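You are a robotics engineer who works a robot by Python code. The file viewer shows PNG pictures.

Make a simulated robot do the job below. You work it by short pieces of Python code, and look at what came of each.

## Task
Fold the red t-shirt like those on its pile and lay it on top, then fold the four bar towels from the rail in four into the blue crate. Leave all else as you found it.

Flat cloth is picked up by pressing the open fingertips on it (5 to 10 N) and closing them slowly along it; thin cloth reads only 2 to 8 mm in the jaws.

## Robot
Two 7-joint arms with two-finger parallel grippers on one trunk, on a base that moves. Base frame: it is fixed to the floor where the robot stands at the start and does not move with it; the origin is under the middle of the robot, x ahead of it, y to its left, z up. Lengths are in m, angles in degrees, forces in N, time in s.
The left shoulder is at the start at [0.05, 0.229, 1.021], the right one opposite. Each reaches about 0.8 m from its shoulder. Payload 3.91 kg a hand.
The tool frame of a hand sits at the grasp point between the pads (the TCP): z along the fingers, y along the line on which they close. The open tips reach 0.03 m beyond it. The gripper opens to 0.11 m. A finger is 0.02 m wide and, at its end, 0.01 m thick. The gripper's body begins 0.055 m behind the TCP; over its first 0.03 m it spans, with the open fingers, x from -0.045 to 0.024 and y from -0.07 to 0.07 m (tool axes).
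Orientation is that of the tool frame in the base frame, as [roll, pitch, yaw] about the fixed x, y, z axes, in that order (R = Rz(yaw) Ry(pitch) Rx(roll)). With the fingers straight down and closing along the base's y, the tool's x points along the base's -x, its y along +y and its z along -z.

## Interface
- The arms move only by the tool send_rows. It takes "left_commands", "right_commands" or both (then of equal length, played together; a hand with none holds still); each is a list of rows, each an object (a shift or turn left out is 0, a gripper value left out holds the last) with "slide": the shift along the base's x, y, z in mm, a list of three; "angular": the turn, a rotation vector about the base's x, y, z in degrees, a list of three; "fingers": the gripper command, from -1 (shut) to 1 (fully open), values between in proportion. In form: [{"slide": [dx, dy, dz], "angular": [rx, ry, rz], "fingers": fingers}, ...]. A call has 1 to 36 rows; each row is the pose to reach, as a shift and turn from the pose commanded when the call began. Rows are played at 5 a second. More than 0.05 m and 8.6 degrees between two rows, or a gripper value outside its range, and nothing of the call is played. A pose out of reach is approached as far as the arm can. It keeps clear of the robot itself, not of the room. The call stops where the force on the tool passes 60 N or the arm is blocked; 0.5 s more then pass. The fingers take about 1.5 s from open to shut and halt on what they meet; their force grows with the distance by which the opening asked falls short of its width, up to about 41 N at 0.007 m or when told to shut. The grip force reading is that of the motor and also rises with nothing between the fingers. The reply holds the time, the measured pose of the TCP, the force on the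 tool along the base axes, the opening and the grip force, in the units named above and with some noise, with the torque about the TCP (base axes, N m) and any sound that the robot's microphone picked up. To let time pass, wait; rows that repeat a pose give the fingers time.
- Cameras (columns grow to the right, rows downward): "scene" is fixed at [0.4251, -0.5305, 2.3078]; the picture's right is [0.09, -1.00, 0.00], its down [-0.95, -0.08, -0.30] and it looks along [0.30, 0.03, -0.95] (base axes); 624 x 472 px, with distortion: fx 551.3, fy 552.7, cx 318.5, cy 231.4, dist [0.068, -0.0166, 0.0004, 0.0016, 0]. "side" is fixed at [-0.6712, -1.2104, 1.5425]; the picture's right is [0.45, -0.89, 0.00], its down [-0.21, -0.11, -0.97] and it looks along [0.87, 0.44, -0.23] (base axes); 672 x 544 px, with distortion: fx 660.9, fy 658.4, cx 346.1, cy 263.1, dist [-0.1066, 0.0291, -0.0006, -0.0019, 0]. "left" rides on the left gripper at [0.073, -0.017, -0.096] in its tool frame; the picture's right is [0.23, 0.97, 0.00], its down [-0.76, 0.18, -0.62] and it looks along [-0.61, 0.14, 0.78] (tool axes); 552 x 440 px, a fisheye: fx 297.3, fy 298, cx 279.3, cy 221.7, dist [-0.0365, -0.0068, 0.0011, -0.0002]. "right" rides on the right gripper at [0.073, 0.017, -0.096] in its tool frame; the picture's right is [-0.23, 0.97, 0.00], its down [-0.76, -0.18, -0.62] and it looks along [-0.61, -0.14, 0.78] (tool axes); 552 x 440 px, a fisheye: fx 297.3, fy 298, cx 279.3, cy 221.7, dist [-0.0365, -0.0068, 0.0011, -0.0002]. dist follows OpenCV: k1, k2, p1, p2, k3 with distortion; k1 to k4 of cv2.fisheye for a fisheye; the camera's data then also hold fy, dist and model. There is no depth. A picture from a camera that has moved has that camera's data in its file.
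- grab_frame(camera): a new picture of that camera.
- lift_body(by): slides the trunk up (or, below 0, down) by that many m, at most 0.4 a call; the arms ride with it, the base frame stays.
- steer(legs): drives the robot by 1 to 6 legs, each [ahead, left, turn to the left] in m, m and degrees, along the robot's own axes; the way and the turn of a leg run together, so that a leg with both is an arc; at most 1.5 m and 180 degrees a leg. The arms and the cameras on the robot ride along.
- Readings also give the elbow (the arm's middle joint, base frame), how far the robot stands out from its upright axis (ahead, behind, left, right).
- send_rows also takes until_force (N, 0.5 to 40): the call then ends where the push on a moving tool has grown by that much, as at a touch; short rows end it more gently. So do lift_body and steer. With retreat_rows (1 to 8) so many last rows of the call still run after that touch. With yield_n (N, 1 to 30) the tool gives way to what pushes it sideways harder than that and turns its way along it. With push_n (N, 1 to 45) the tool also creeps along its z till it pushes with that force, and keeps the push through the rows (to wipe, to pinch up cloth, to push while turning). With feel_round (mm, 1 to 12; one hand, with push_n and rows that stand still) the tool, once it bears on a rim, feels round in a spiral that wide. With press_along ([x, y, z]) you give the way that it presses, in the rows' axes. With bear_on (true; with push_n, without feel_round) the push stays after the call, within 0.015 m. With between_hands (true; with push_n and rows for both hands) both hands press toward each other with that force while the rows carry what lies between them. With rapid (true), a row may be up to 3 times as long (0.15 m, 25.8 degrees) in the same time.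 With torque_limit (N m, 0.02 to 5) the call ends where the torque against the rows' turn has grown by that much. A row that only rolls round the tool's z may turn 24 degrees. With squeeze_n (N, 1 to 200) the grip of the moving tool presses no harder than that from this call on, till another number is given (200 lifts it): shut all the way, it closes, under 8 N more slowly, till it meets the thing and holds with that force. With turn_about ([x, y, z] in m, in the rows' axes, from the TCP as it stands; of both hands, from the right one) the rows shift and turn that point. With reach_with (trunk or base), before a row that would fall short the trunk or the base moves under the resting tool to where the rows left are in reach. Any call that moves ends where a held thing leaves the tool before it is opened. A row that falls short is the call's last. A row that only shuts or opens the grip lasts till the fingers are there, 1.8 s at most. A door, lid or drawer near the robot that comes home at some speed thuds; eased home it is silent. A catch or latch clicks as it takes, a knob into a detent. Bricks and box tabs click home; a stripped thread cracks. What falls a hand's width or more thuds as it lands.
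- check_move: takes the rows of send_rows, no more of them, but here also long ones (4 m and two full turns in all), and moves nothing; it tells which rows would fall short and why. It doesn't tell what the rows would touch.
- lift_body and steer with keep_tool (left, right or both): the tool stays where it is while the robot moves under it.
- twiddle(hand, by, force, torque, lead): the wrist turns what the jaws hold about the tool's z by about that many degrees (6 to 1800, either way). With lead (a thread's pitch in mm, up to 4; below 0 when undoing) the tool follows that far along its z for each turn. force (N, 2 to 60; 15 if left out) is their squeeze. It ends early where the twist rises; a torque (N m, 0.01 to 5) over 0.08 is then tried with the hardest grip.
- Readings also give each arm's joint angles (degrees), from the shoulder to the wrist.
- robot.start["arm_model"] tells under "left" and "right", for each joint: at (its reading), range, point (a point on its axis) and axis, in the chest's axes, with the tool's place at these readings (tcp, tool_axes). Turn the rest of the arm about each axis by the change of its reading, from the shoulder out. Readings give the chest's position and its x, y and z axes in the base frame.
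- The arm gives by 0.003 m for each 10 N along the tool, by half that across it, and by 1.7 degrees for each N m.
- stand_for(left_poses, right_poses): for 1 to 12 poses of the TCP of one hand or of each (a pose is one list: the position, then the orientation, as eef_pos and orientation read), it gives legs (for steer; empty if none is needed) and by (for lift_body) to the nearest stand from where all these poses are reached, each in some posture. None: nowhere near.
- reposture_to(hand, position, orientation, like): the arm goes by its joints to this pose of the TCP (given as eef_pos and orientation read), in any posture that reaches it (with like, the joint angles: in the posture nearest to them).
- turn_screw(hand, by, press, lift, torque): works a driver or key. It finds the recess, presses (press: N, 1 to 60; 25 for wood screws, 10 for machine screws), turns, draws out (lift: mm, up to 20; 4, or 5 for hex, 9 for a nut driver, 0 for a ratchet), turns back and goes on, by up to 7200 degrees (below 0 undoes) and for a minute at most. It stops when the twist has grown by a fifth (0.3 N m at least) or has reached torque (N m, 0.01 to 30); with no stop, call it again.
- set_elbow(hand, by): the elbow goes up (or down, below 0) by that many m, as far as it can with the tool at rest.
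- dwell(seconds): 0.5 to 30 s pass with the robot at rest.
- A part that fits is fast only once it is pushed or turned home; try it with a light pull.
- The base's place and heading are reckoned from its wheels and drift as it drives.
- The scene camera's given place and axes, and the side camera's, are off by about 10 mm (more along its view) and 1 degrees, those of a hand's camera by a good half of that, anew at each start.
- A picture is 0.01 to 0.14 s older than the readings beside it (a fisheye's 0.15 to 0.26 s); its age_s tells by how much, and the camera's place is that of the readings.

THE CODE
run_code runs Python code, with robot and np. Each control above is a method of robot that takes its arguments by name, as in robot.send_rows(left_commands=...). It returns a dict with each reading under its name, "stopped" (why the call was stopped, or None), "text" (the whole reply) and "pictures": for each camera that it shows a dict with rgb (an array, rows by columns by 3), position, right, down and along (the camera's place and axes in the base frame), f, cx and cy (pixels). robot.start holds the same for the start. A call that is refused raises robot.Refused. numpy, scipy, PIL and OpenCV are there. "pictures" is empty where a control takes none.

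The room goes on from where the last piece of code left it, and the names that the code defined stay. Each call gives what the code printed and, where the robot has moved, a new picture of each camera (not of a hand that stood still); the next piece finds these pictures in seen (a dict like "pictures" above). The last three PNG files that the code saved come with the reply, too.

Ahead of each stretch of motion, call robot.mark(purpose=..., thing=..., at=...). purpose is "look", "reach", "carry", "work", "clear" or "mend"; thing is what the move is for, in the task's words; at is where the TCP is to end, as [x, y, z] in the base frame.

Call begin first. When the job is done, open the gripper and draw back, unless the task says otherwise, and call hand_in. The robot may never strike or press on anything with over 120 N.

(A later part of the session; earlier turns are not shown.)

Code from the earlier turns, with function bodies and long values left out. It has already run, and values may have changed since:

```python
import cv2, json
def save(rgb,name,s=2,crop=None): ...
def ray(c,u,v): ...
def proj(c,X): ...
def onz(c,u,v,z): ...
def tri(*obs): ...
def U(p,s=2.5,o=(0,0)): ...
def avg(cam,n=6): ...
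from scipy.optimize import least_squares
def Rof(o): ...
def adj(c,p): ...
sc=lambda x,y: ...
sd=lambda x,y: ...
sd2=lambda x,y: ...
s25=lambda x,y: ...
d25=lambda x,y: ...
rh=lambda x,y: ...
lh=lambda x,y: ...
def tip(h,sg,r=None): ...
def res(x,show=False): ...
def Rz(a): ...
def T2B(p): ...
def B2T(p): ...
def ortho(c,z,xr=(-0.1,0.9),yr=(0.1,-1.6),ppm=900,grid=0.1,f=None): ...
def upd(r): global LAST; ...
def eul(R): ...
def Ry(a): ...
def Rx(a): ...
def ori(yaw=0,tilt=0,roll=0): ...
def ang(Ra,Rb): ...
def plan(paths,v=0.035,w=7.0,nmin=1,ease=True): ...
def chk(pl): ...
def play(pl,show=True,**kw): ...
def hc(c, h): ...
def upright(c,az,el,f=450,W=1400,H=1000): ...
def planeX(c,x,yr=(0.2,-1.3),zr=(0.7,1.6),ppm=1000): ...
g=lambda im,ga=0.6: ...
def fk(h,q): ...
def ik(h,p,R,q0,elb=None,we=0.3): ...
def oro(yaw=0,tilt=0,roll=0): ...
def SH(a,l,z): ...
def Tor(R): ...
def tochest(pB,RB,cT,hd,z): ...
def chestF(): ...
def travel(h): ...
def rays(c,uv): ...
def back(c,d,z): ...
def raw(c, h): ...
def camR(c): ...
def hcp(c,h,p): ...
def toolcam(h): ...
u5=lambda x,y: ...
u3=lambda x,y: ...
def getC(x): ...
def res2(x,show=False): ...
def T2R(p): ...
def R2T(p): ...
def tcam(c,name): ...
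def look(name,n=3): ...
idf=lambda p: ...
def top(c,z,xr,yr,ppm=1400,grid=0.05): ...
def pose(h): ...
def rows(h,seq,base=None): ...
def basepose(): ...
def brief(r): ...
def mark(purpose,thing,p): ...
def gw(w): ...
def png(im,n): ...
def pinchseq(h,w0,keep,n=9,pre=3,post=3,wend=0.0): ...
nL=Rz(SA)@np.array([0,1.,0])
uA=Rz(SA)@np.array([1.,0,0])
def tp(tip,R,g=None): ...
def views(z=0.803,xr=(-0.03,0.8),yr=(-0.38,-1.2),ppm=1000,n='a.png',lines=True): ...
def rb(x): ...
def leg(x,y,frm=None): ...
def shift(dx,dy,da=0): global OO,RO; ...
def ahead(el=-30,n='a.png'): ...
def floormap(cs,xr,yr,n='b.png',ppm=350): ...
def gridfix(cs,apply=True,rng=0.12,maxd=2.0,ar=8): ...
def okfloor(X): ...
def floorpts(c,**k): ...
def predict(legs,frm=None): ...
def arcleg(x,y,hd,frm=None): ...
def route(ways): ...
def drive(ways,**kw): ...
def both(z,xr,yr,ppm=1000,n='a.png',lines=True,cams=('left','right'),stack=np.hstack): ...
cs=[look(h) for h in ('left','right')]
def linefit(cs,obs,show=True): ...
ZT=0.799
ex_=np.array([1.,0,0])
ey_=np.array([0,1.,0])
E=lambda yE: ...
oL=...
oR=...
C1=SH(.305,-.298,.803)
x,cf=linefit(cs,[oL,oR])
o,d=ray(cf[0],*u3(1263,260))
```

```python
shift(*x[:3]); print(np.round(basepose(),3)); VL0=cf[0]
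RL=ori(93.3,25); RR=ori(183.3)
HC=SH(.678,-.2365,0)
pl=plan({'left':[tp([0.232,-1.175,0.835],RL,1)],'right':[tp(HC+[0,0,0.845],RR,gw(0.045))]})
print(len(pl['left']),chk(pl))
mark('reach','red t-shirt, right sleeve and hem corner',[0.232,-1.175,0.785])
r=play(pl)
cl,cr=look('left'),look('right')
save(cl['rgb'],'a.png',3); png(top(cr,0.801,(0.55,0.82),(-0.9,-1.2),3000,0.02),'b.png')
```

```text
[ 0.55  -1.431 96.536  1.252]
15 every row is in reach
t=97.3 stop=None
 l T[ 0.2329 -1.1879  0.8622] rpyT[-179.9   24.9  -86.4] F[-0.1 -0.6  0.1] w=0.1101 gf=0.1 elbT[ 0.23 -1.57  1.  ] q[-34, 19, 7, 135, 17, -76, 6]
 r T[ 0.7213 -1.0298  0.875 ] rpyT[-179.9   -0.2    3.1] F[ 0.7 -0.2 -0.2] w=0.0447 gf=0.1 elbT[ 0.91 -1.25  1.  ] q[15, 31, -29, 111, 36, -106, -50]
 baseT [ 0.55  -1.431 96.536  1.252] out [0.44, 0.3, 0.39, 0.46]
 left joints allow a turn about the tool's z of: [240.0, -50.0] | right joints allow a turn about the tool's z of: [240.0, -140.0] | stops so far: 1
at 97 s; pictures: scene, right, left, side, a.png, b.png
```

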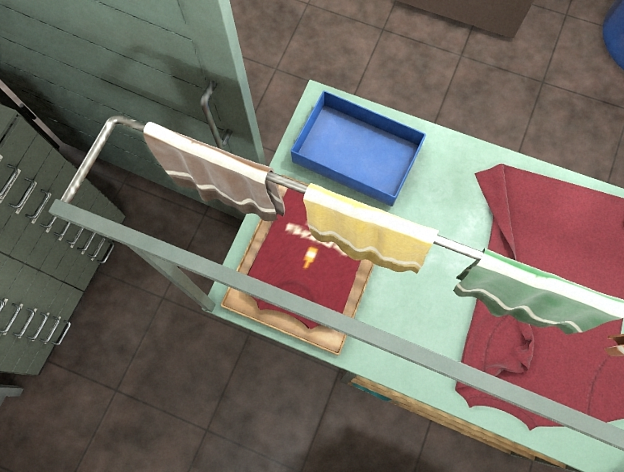

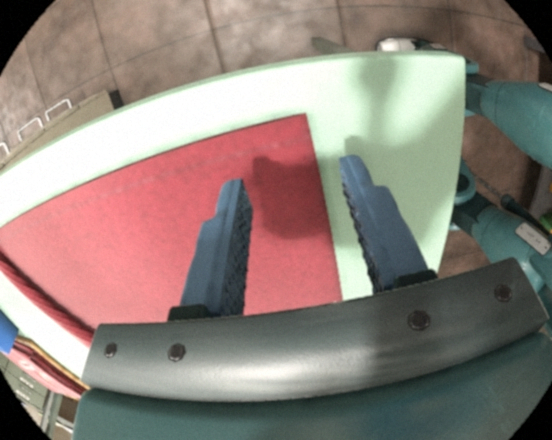

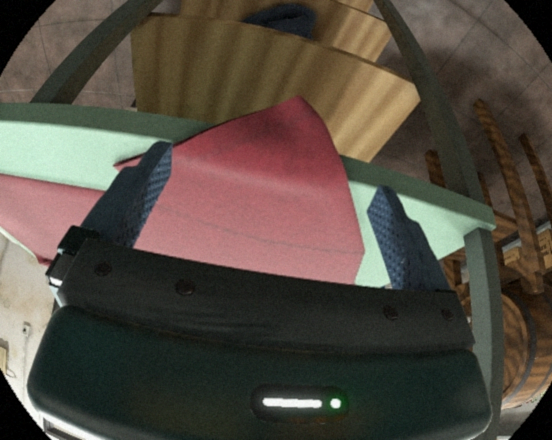

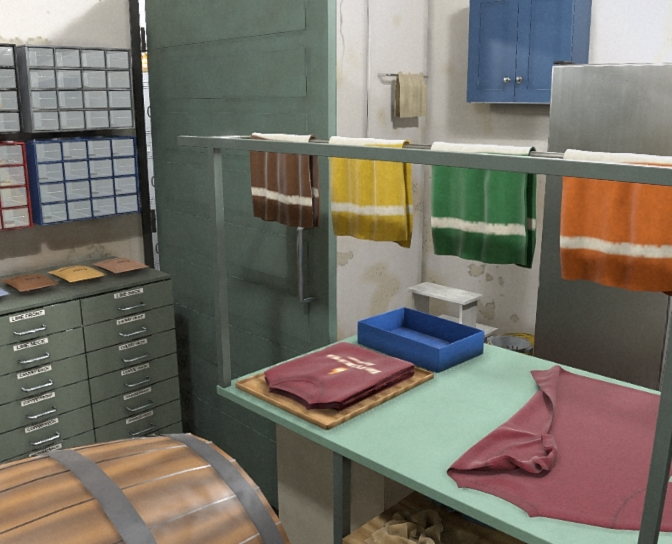

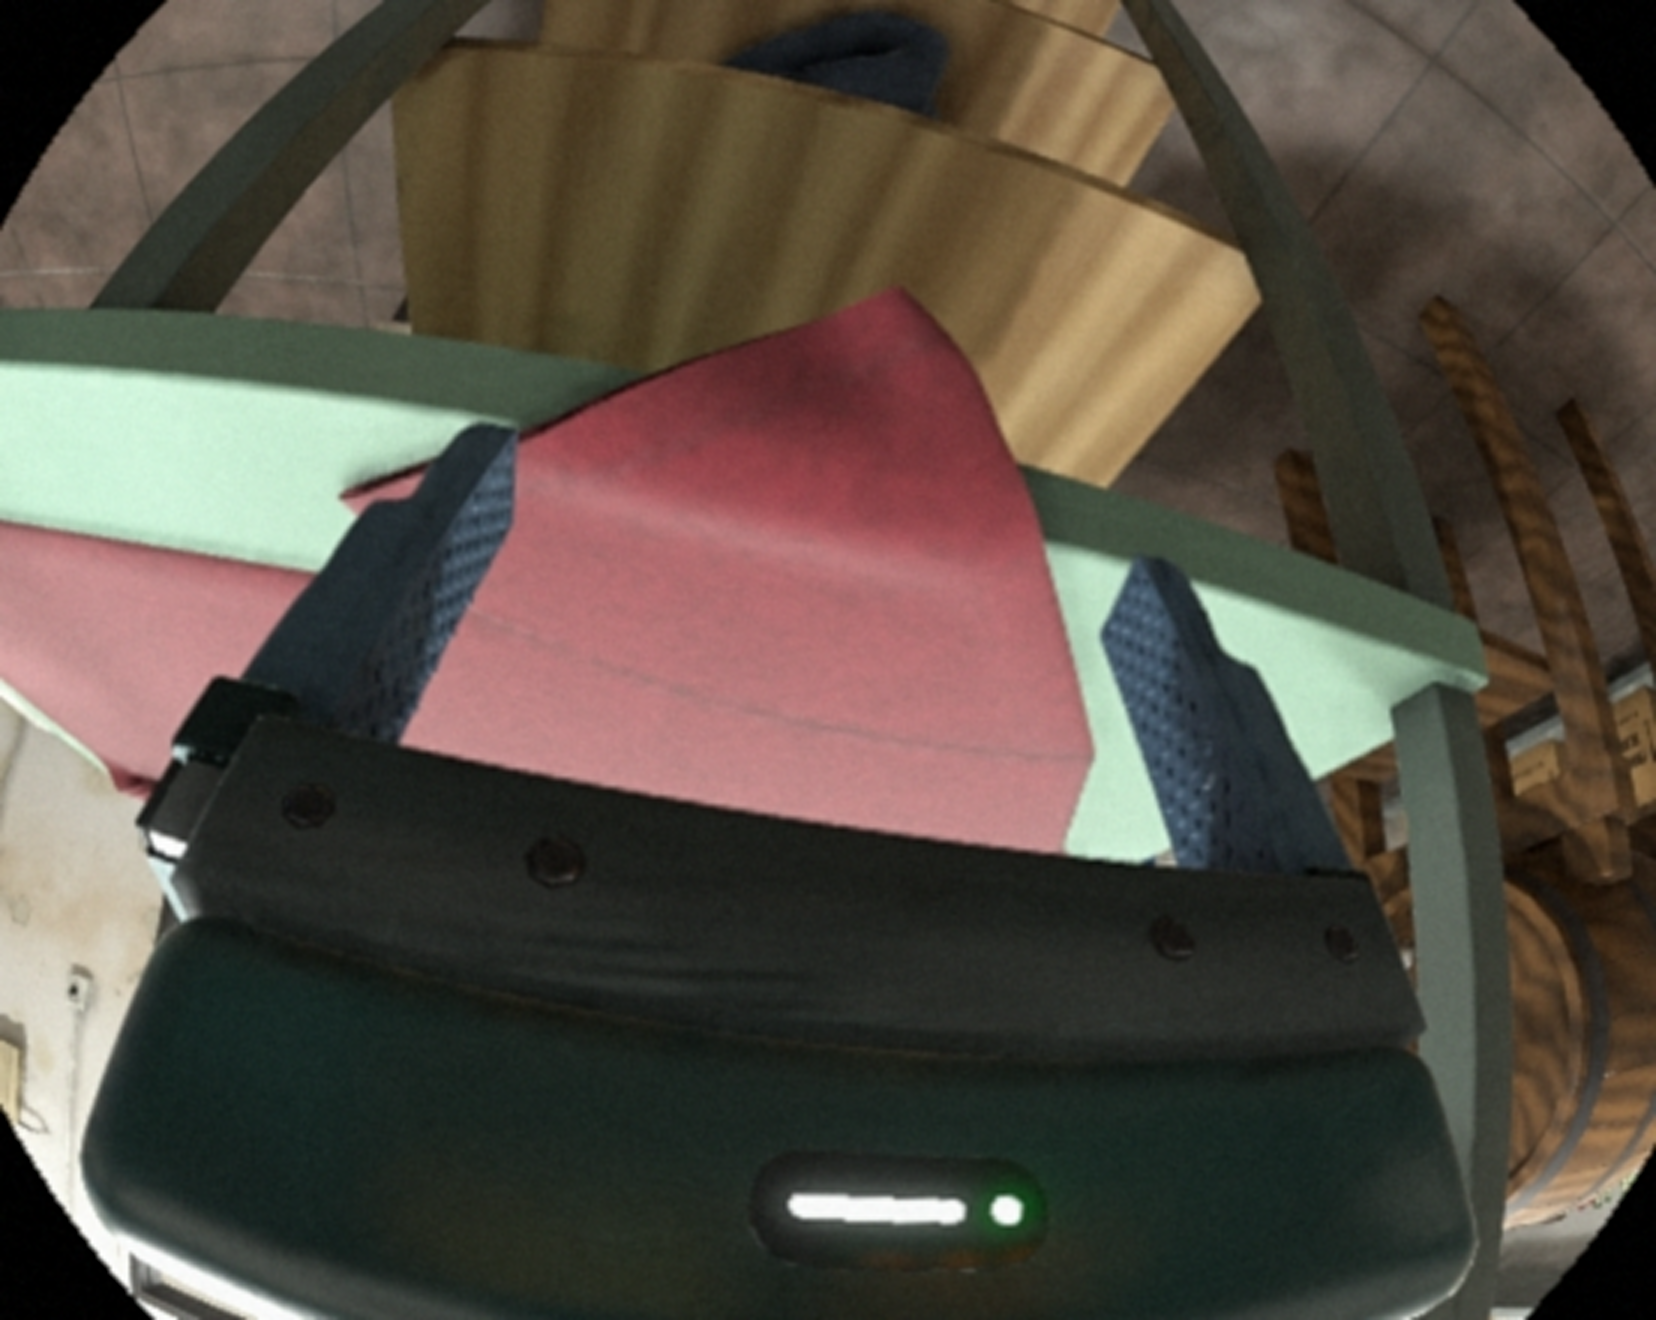

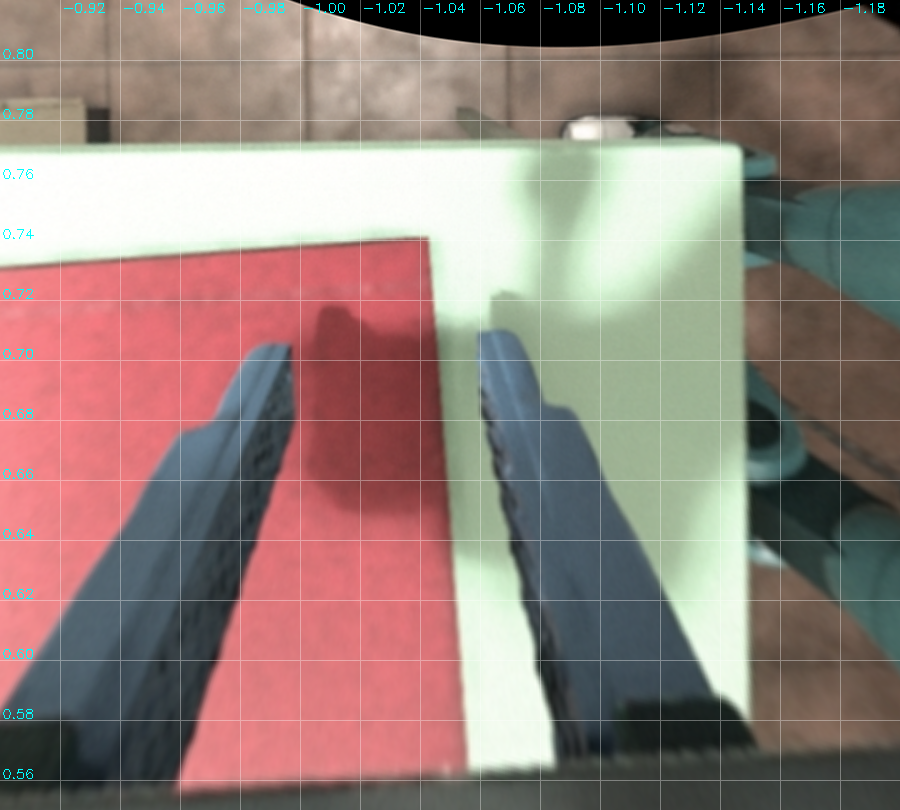

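```python
VL0b=adj(VL0,-x[4:10])
for nm,a,b in [('tip',(1263,260),(902,287)),('cuff in',(670,374),(340,495)),('corner',(1588,632),(1486,685)),('corner low',(1584,580),(1478,625))]:
    print(nm,tri((VL0,*u3(*a)),(adj(cl,x[4:10]),*u3(*b))),tri((VL0b,*u3(*a)),(cl,*u3(*b)))[0])
print([onz(cl,*u3(*p),ZT) for p in [(300,392),(1100,553),(1300,615)]])
```

```text
tip (array([ 0.2245, -1.1772,  0.7604]), [np.float64(0.0008367960533598991), np.float64(0.0008367960533598145)]) [ 0.223  -1.1745  0.7625]
cuff in (array([ 0.352 , -1.1068,  0.7993]), [np.float64(0.0009747282444430805), np.float64(0.0009747282444430374)]) [ 0.3497 -1.1036  0.8035]
corner (array([-0.0066, -1.1444,  0.7969]), [np.float64(0.00042021417618600076), np.float64(0.0004202141761856717)]) [-0.0088 -1.1436  0.7971]
corner low (array([-0.0091, -1.146 ,  0.7733]), [np.float64(0.0004701877378214367), np.float64(0.00047018773782144457)]) [-0.0115 -1.1448  0.7732]
[array([ 0.3561, -1.1393,  0.799 ]), array([ 0.1602, -1.1459,  0.799 ]), array([ 0.0938, -1.1467,  0.799 ])]
at 97 s; pictures: none, as the robot has not moved
```

```python
pl=plan({'left':[tp([0.232,-1.176,0.79],RL),tp([0.232,-1.159,0.755],RL)],'right':[tp(HC+[0,0,0.82],RR),tp(HC+[0,0,0.807],RR)]},v=0.018)
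L=pl['left'][-1];Rr=pl['right'][-1]
for w in (0.09,0.07,0.055,0.04,0.028,0.015,0,0,0): pl['left'].append((L[0],L[1],gw(w))); pl['right'].append(Rr)
r=play(pl)
mark('work','red t-shirt, right sleeve and hem corner',HC+[0,0.02,0.83])
r=play({'right':pinchseq('right',0.045,nL,n=6,pre=4,post=2)},push_n=7)
cl,cr=look('left'),look('right')
save(cl['rgb'],'a.png',4,(120,40,450,320)); save(cr['rgb'],'b.png',4,(120,40,450,320))
```

```text
t=102.8 stop=None
 l T[ 0.2325 -1.1709  0.7822] rpyT[-179.9   25.   -86.9] F[-0.4 -0.7 -0.2] w=0.0015 gf=40.9 elbT[ 0.24 -1.55  0.99] q[-30, 17, 2, 119, 14, -63, 3]
 r T[ 0.7211 -1.0304  0.8372] rpyT[180.    0.3   3.5] F[0.6 0.  0.1] w=0.0447 gf=0.0 elbT[ 0.91 -1.26  0.99] q[13, 31, -31, 106, 34, -100, -52]
 baseT [ 0.55  -1.431 96.536  1.252] out [0.44, 0.3, 0.38, 0.45]
 left joints allow a turn about the tool's z of: [290.0, -40.0] | right joints allow a turn about the tool's z of: [140.0, -140.0] | stops so far: 1
t=105.6 stop=None
 l T[ 0.2323 -1.1714  0.7824] rpyT[-179.9   25.   -86.9] F[-0.3 -0.6  0.2] w=0.0015 gf=41.2 elbT[ 0.24 -1.55  0.99] q[-30, 17, 2, 119, 14, -63, 3]
 r T[ 0.7197 -1.0105  0.8307] rpyT[-179.8    0.     3.5] F[ 0.3 -2.   7. ] w=0.0063 gf=4.5 elbT[ 0.9  -1.25  0.99] q[16, 30, -32, 101, 34, -98, -53]
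 baseT [ 0.55  -1.432 96.536  1.252] out [0.46, 0.3, 0.38, 0.45]
 right joints allow a turn about the tool's z of: [150.0, -140.0] | stops so far: 1
at 108 s; pictures: scene, right, left, side, a.png, b.png
```

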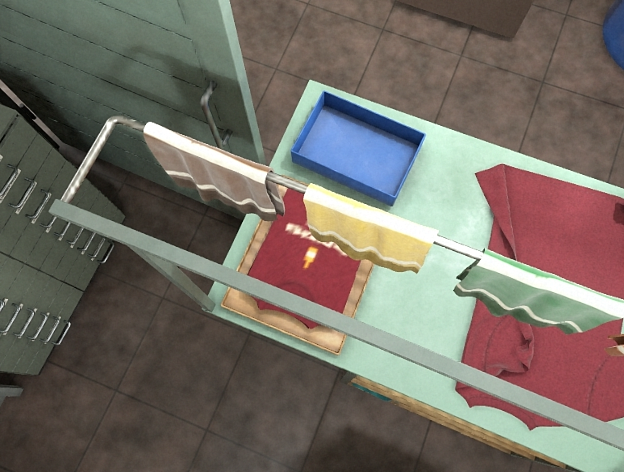

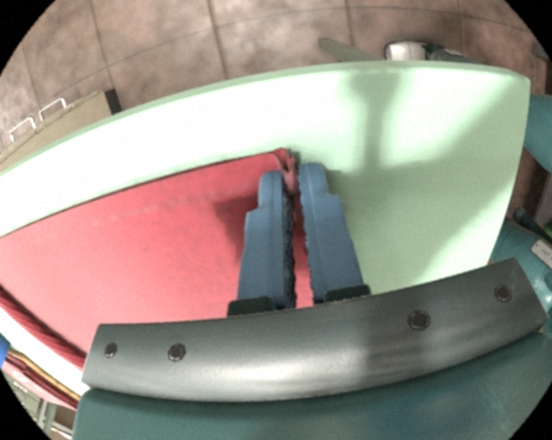

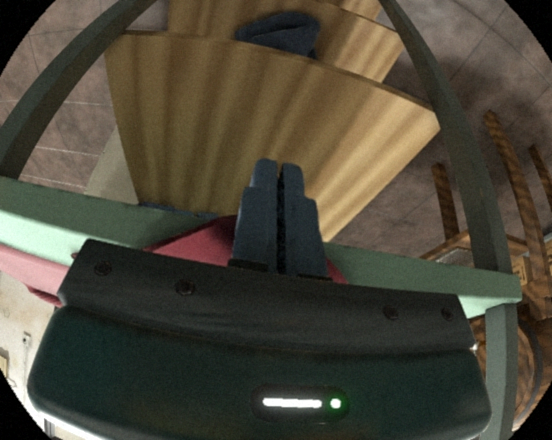

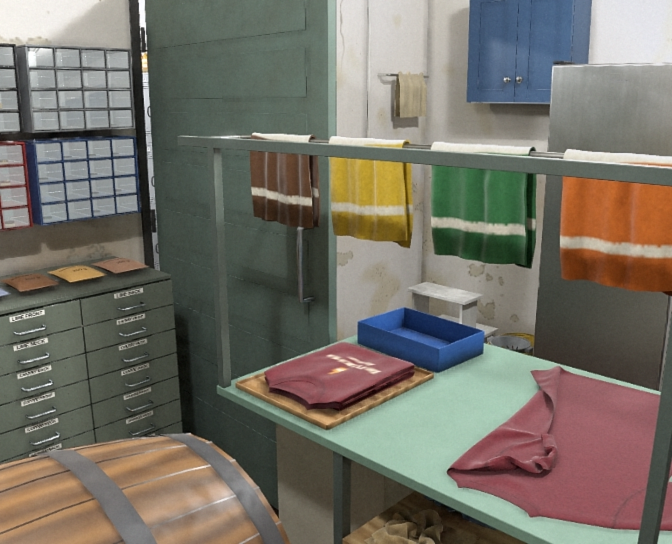

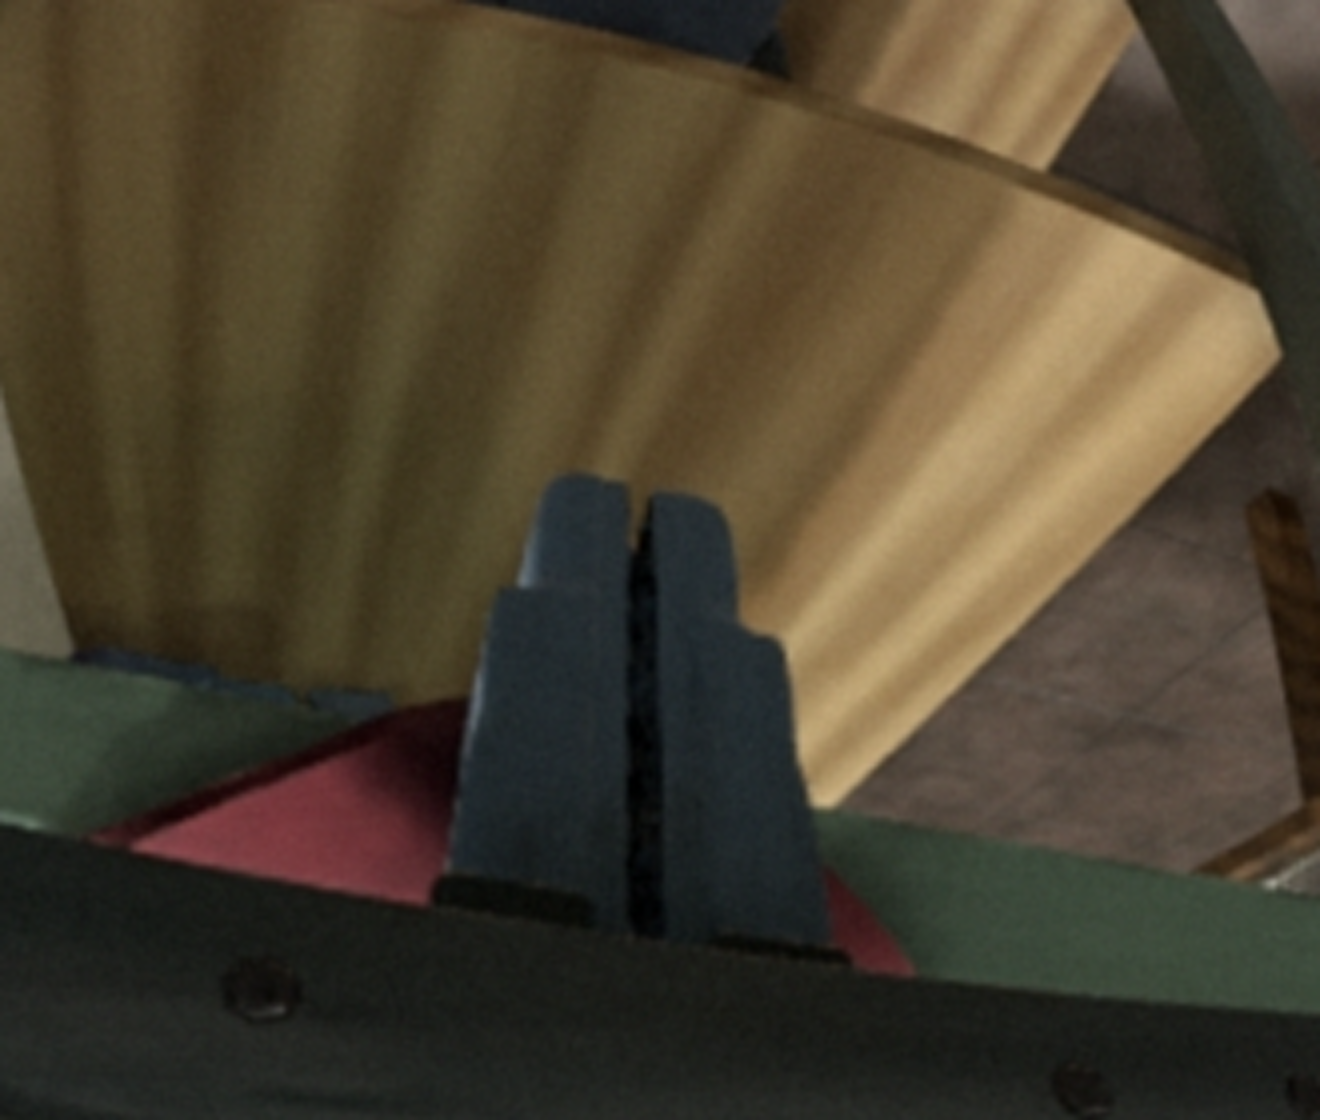

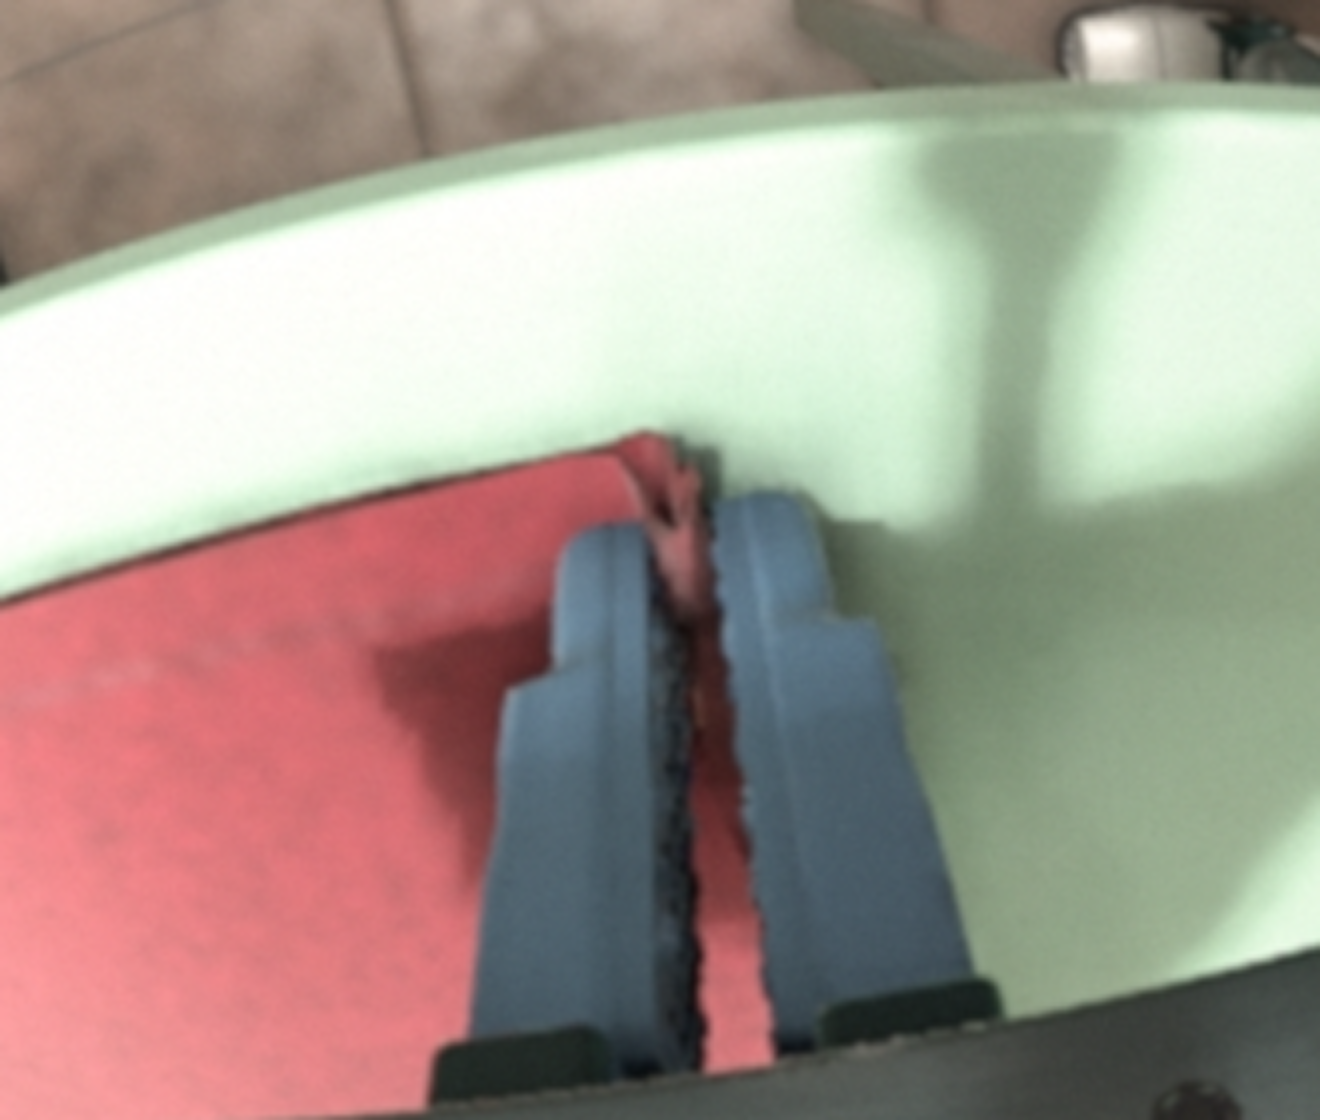

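```python
def arcpt(a,rad,deg,zs=1.0,l0=-0.14,sg=-1,z0=0.803):
    t=np.radians(deg); return SH(a,l0+sg*rad*np.cos(t),z0+rad*np.sin(t)*zs)
aL=0.178; aR=0.677
wl=[tp([0.23,-1.175,0.80],RL,-1),tp(arcpt(aL,.215,20),RL),tp(arcpt(aL,.212,42),RL)]
wr=[tp(arcpt(aR,.072,4),RR,-1),tp(arcpt(aR,.072,20),RR),tp(arcpt(aR,.072,42),RR)]
mark('work','red t-shirt, right side',SH(aL,0.075,0.85))
r=play(plan({'left':wl,'right':wr},v=0.02))
cl,cr=look('left'),look('right')
save(cl['rgb'],'a.png',2.5); save(cr['rgb'],'b.png',2.5)
```

```text
t=111.8 stop=None
 l T[ 0.2261 -1.1324  0.9724] rpyT[-179.9   25.   -86.7] F[-0.2 -1.2 -0.2] w=0.0015 gf=41.1 elbT[ 0.19 -1.46  0.97] q[-11, 25, 8, 142, 27, -104, 12]
 r T[ 0.7175 -0.9867  0.8781] rpyT[179.6   0.4   3.1] F[ 0.4 -0.2  0. ] w=0.0039 gf=40.5 elbT[ 0.9  -1.22  1.  ] q[23, 29, -30, 102, 38, -106, -53]
 baseT [ 0.55  -1.431 96.536  1.252] out [0.48, 0.3, 0.42, 0.44]
 left joints allow a turn about the tool's z of: [230.0, -70.0] | right joints allow a turn about the tool's z of: [250.0, -130.0] | stops so far: 1
at 114 s; pictures: scene, right, left, side, a.png, b.png
```

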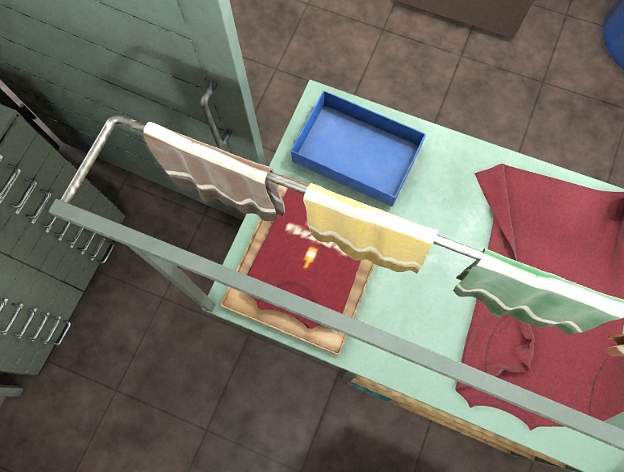

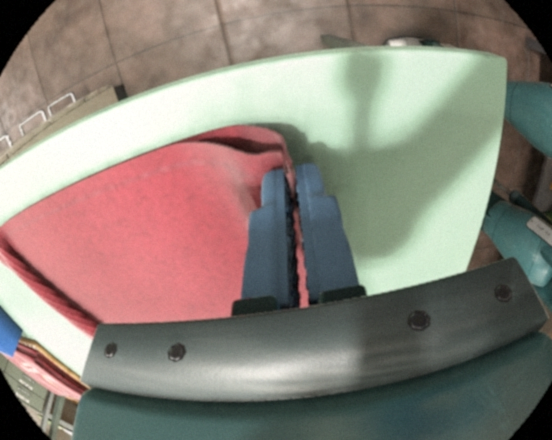

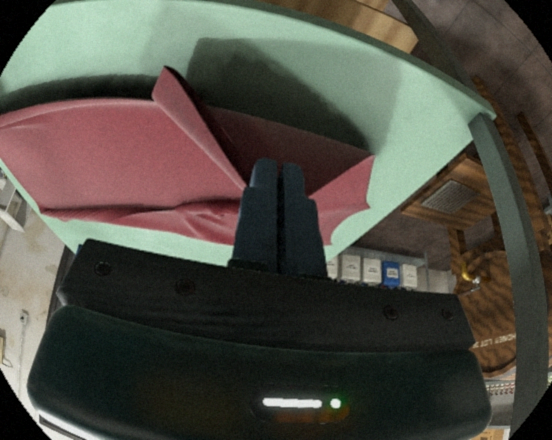

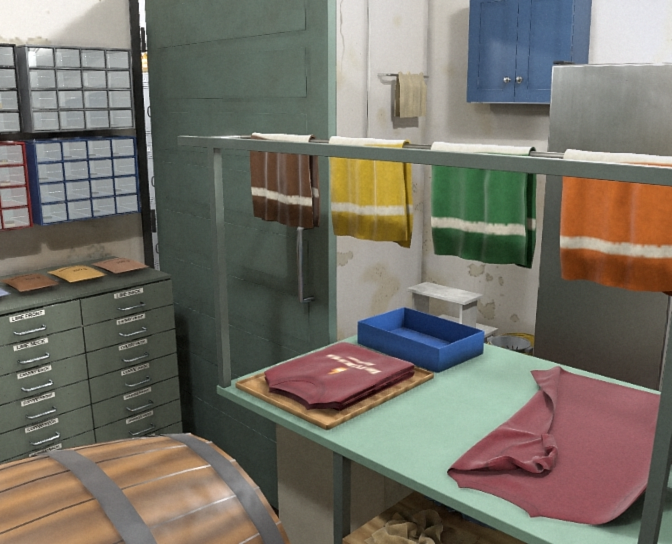

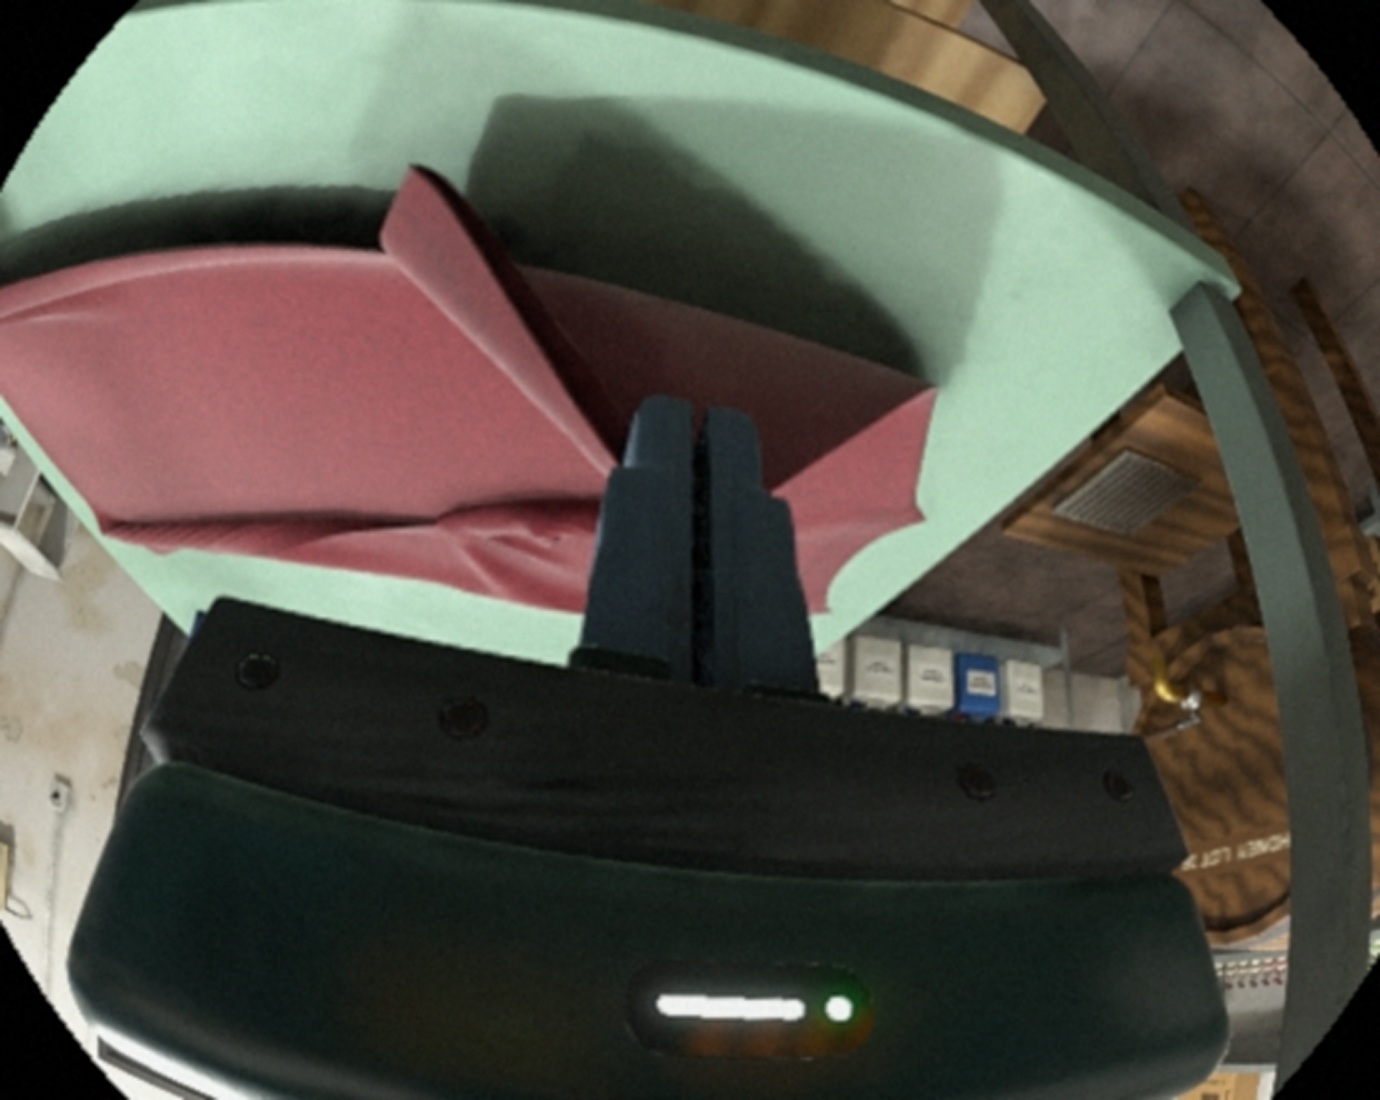

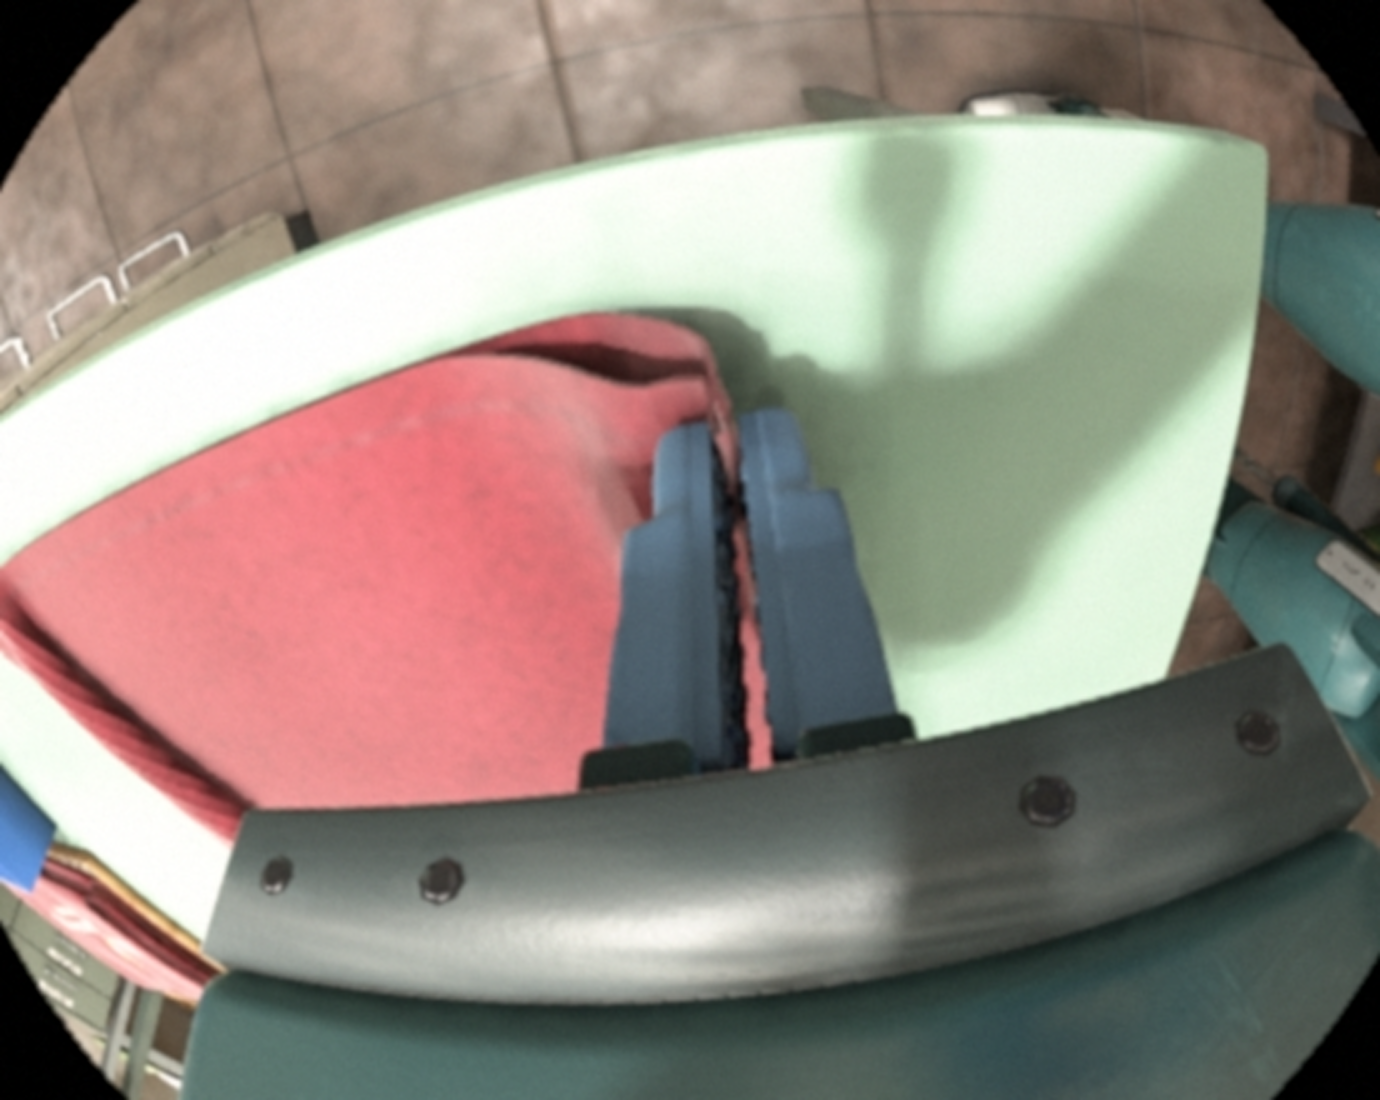

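```python
wl=[tp(arcpt(aL,.205,d,0.9),ori(93.3,t)) for d,t in [(65,36),(90,45),(120,46),(150,45)]]+[tp(SH(aL,0.06,0.838),ori(93.3,45))]
wr=[tp(arcpt(aR,.072,d),RR) for d in (65,90,120,150)]+[tp(SH(aR,-0.068,0.816),RR)]
pl=plan({'left':wl,'right':wr},v=0.022); print(len(pl['left']),chk(pl))
r=play(pl)
views(n='a.png'); save(look('left')['rgb'],'b.png',2.5); save(look('side')['rgb'],'c.png',5,(350,300,672,544))
```

```text
22 every row is in reach
t=120.9 stop=stopped in row 8 (left hand): the held thing left the tool; the commanded pose is now the measured one
 l T[ 0.2193 -1.0078  1.0068] rpyT[179.7  42.5 -86.7] F[-0.6 -0.9 -0.2] w=0.0000 gf=31.9 elbT[ 0.19 -1.38  0.97] q[5, 22, 1, 128, 20, -88, 11]
 r T[ 0.7152 -0.9432  0.904 ] rpyT[-179.8   -0.3    3.6] F[0.2 0.2 0. ] w=0.0039 gf=41.0 elbT[ 0.88 -1.18  1.02] q[31, 27, -31, 94, 38, -107, -56]
 baseT [ 0.55  -1.431 96.536  1.252] out [0.52, 0.3, 0.41, 0.43]
 left joints allow a turn about the tool's z of: [230.0, -60.0] | right joints allow a turn about the tool's z of: [240.0, -130.0] | stops so far: 1 | stopped in row 8 (left hand): the held thing left the tool; the commanded pose is now the measured one
at 121 s; pictures: scene, right, left, side, a.png, b.png, c.png
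```

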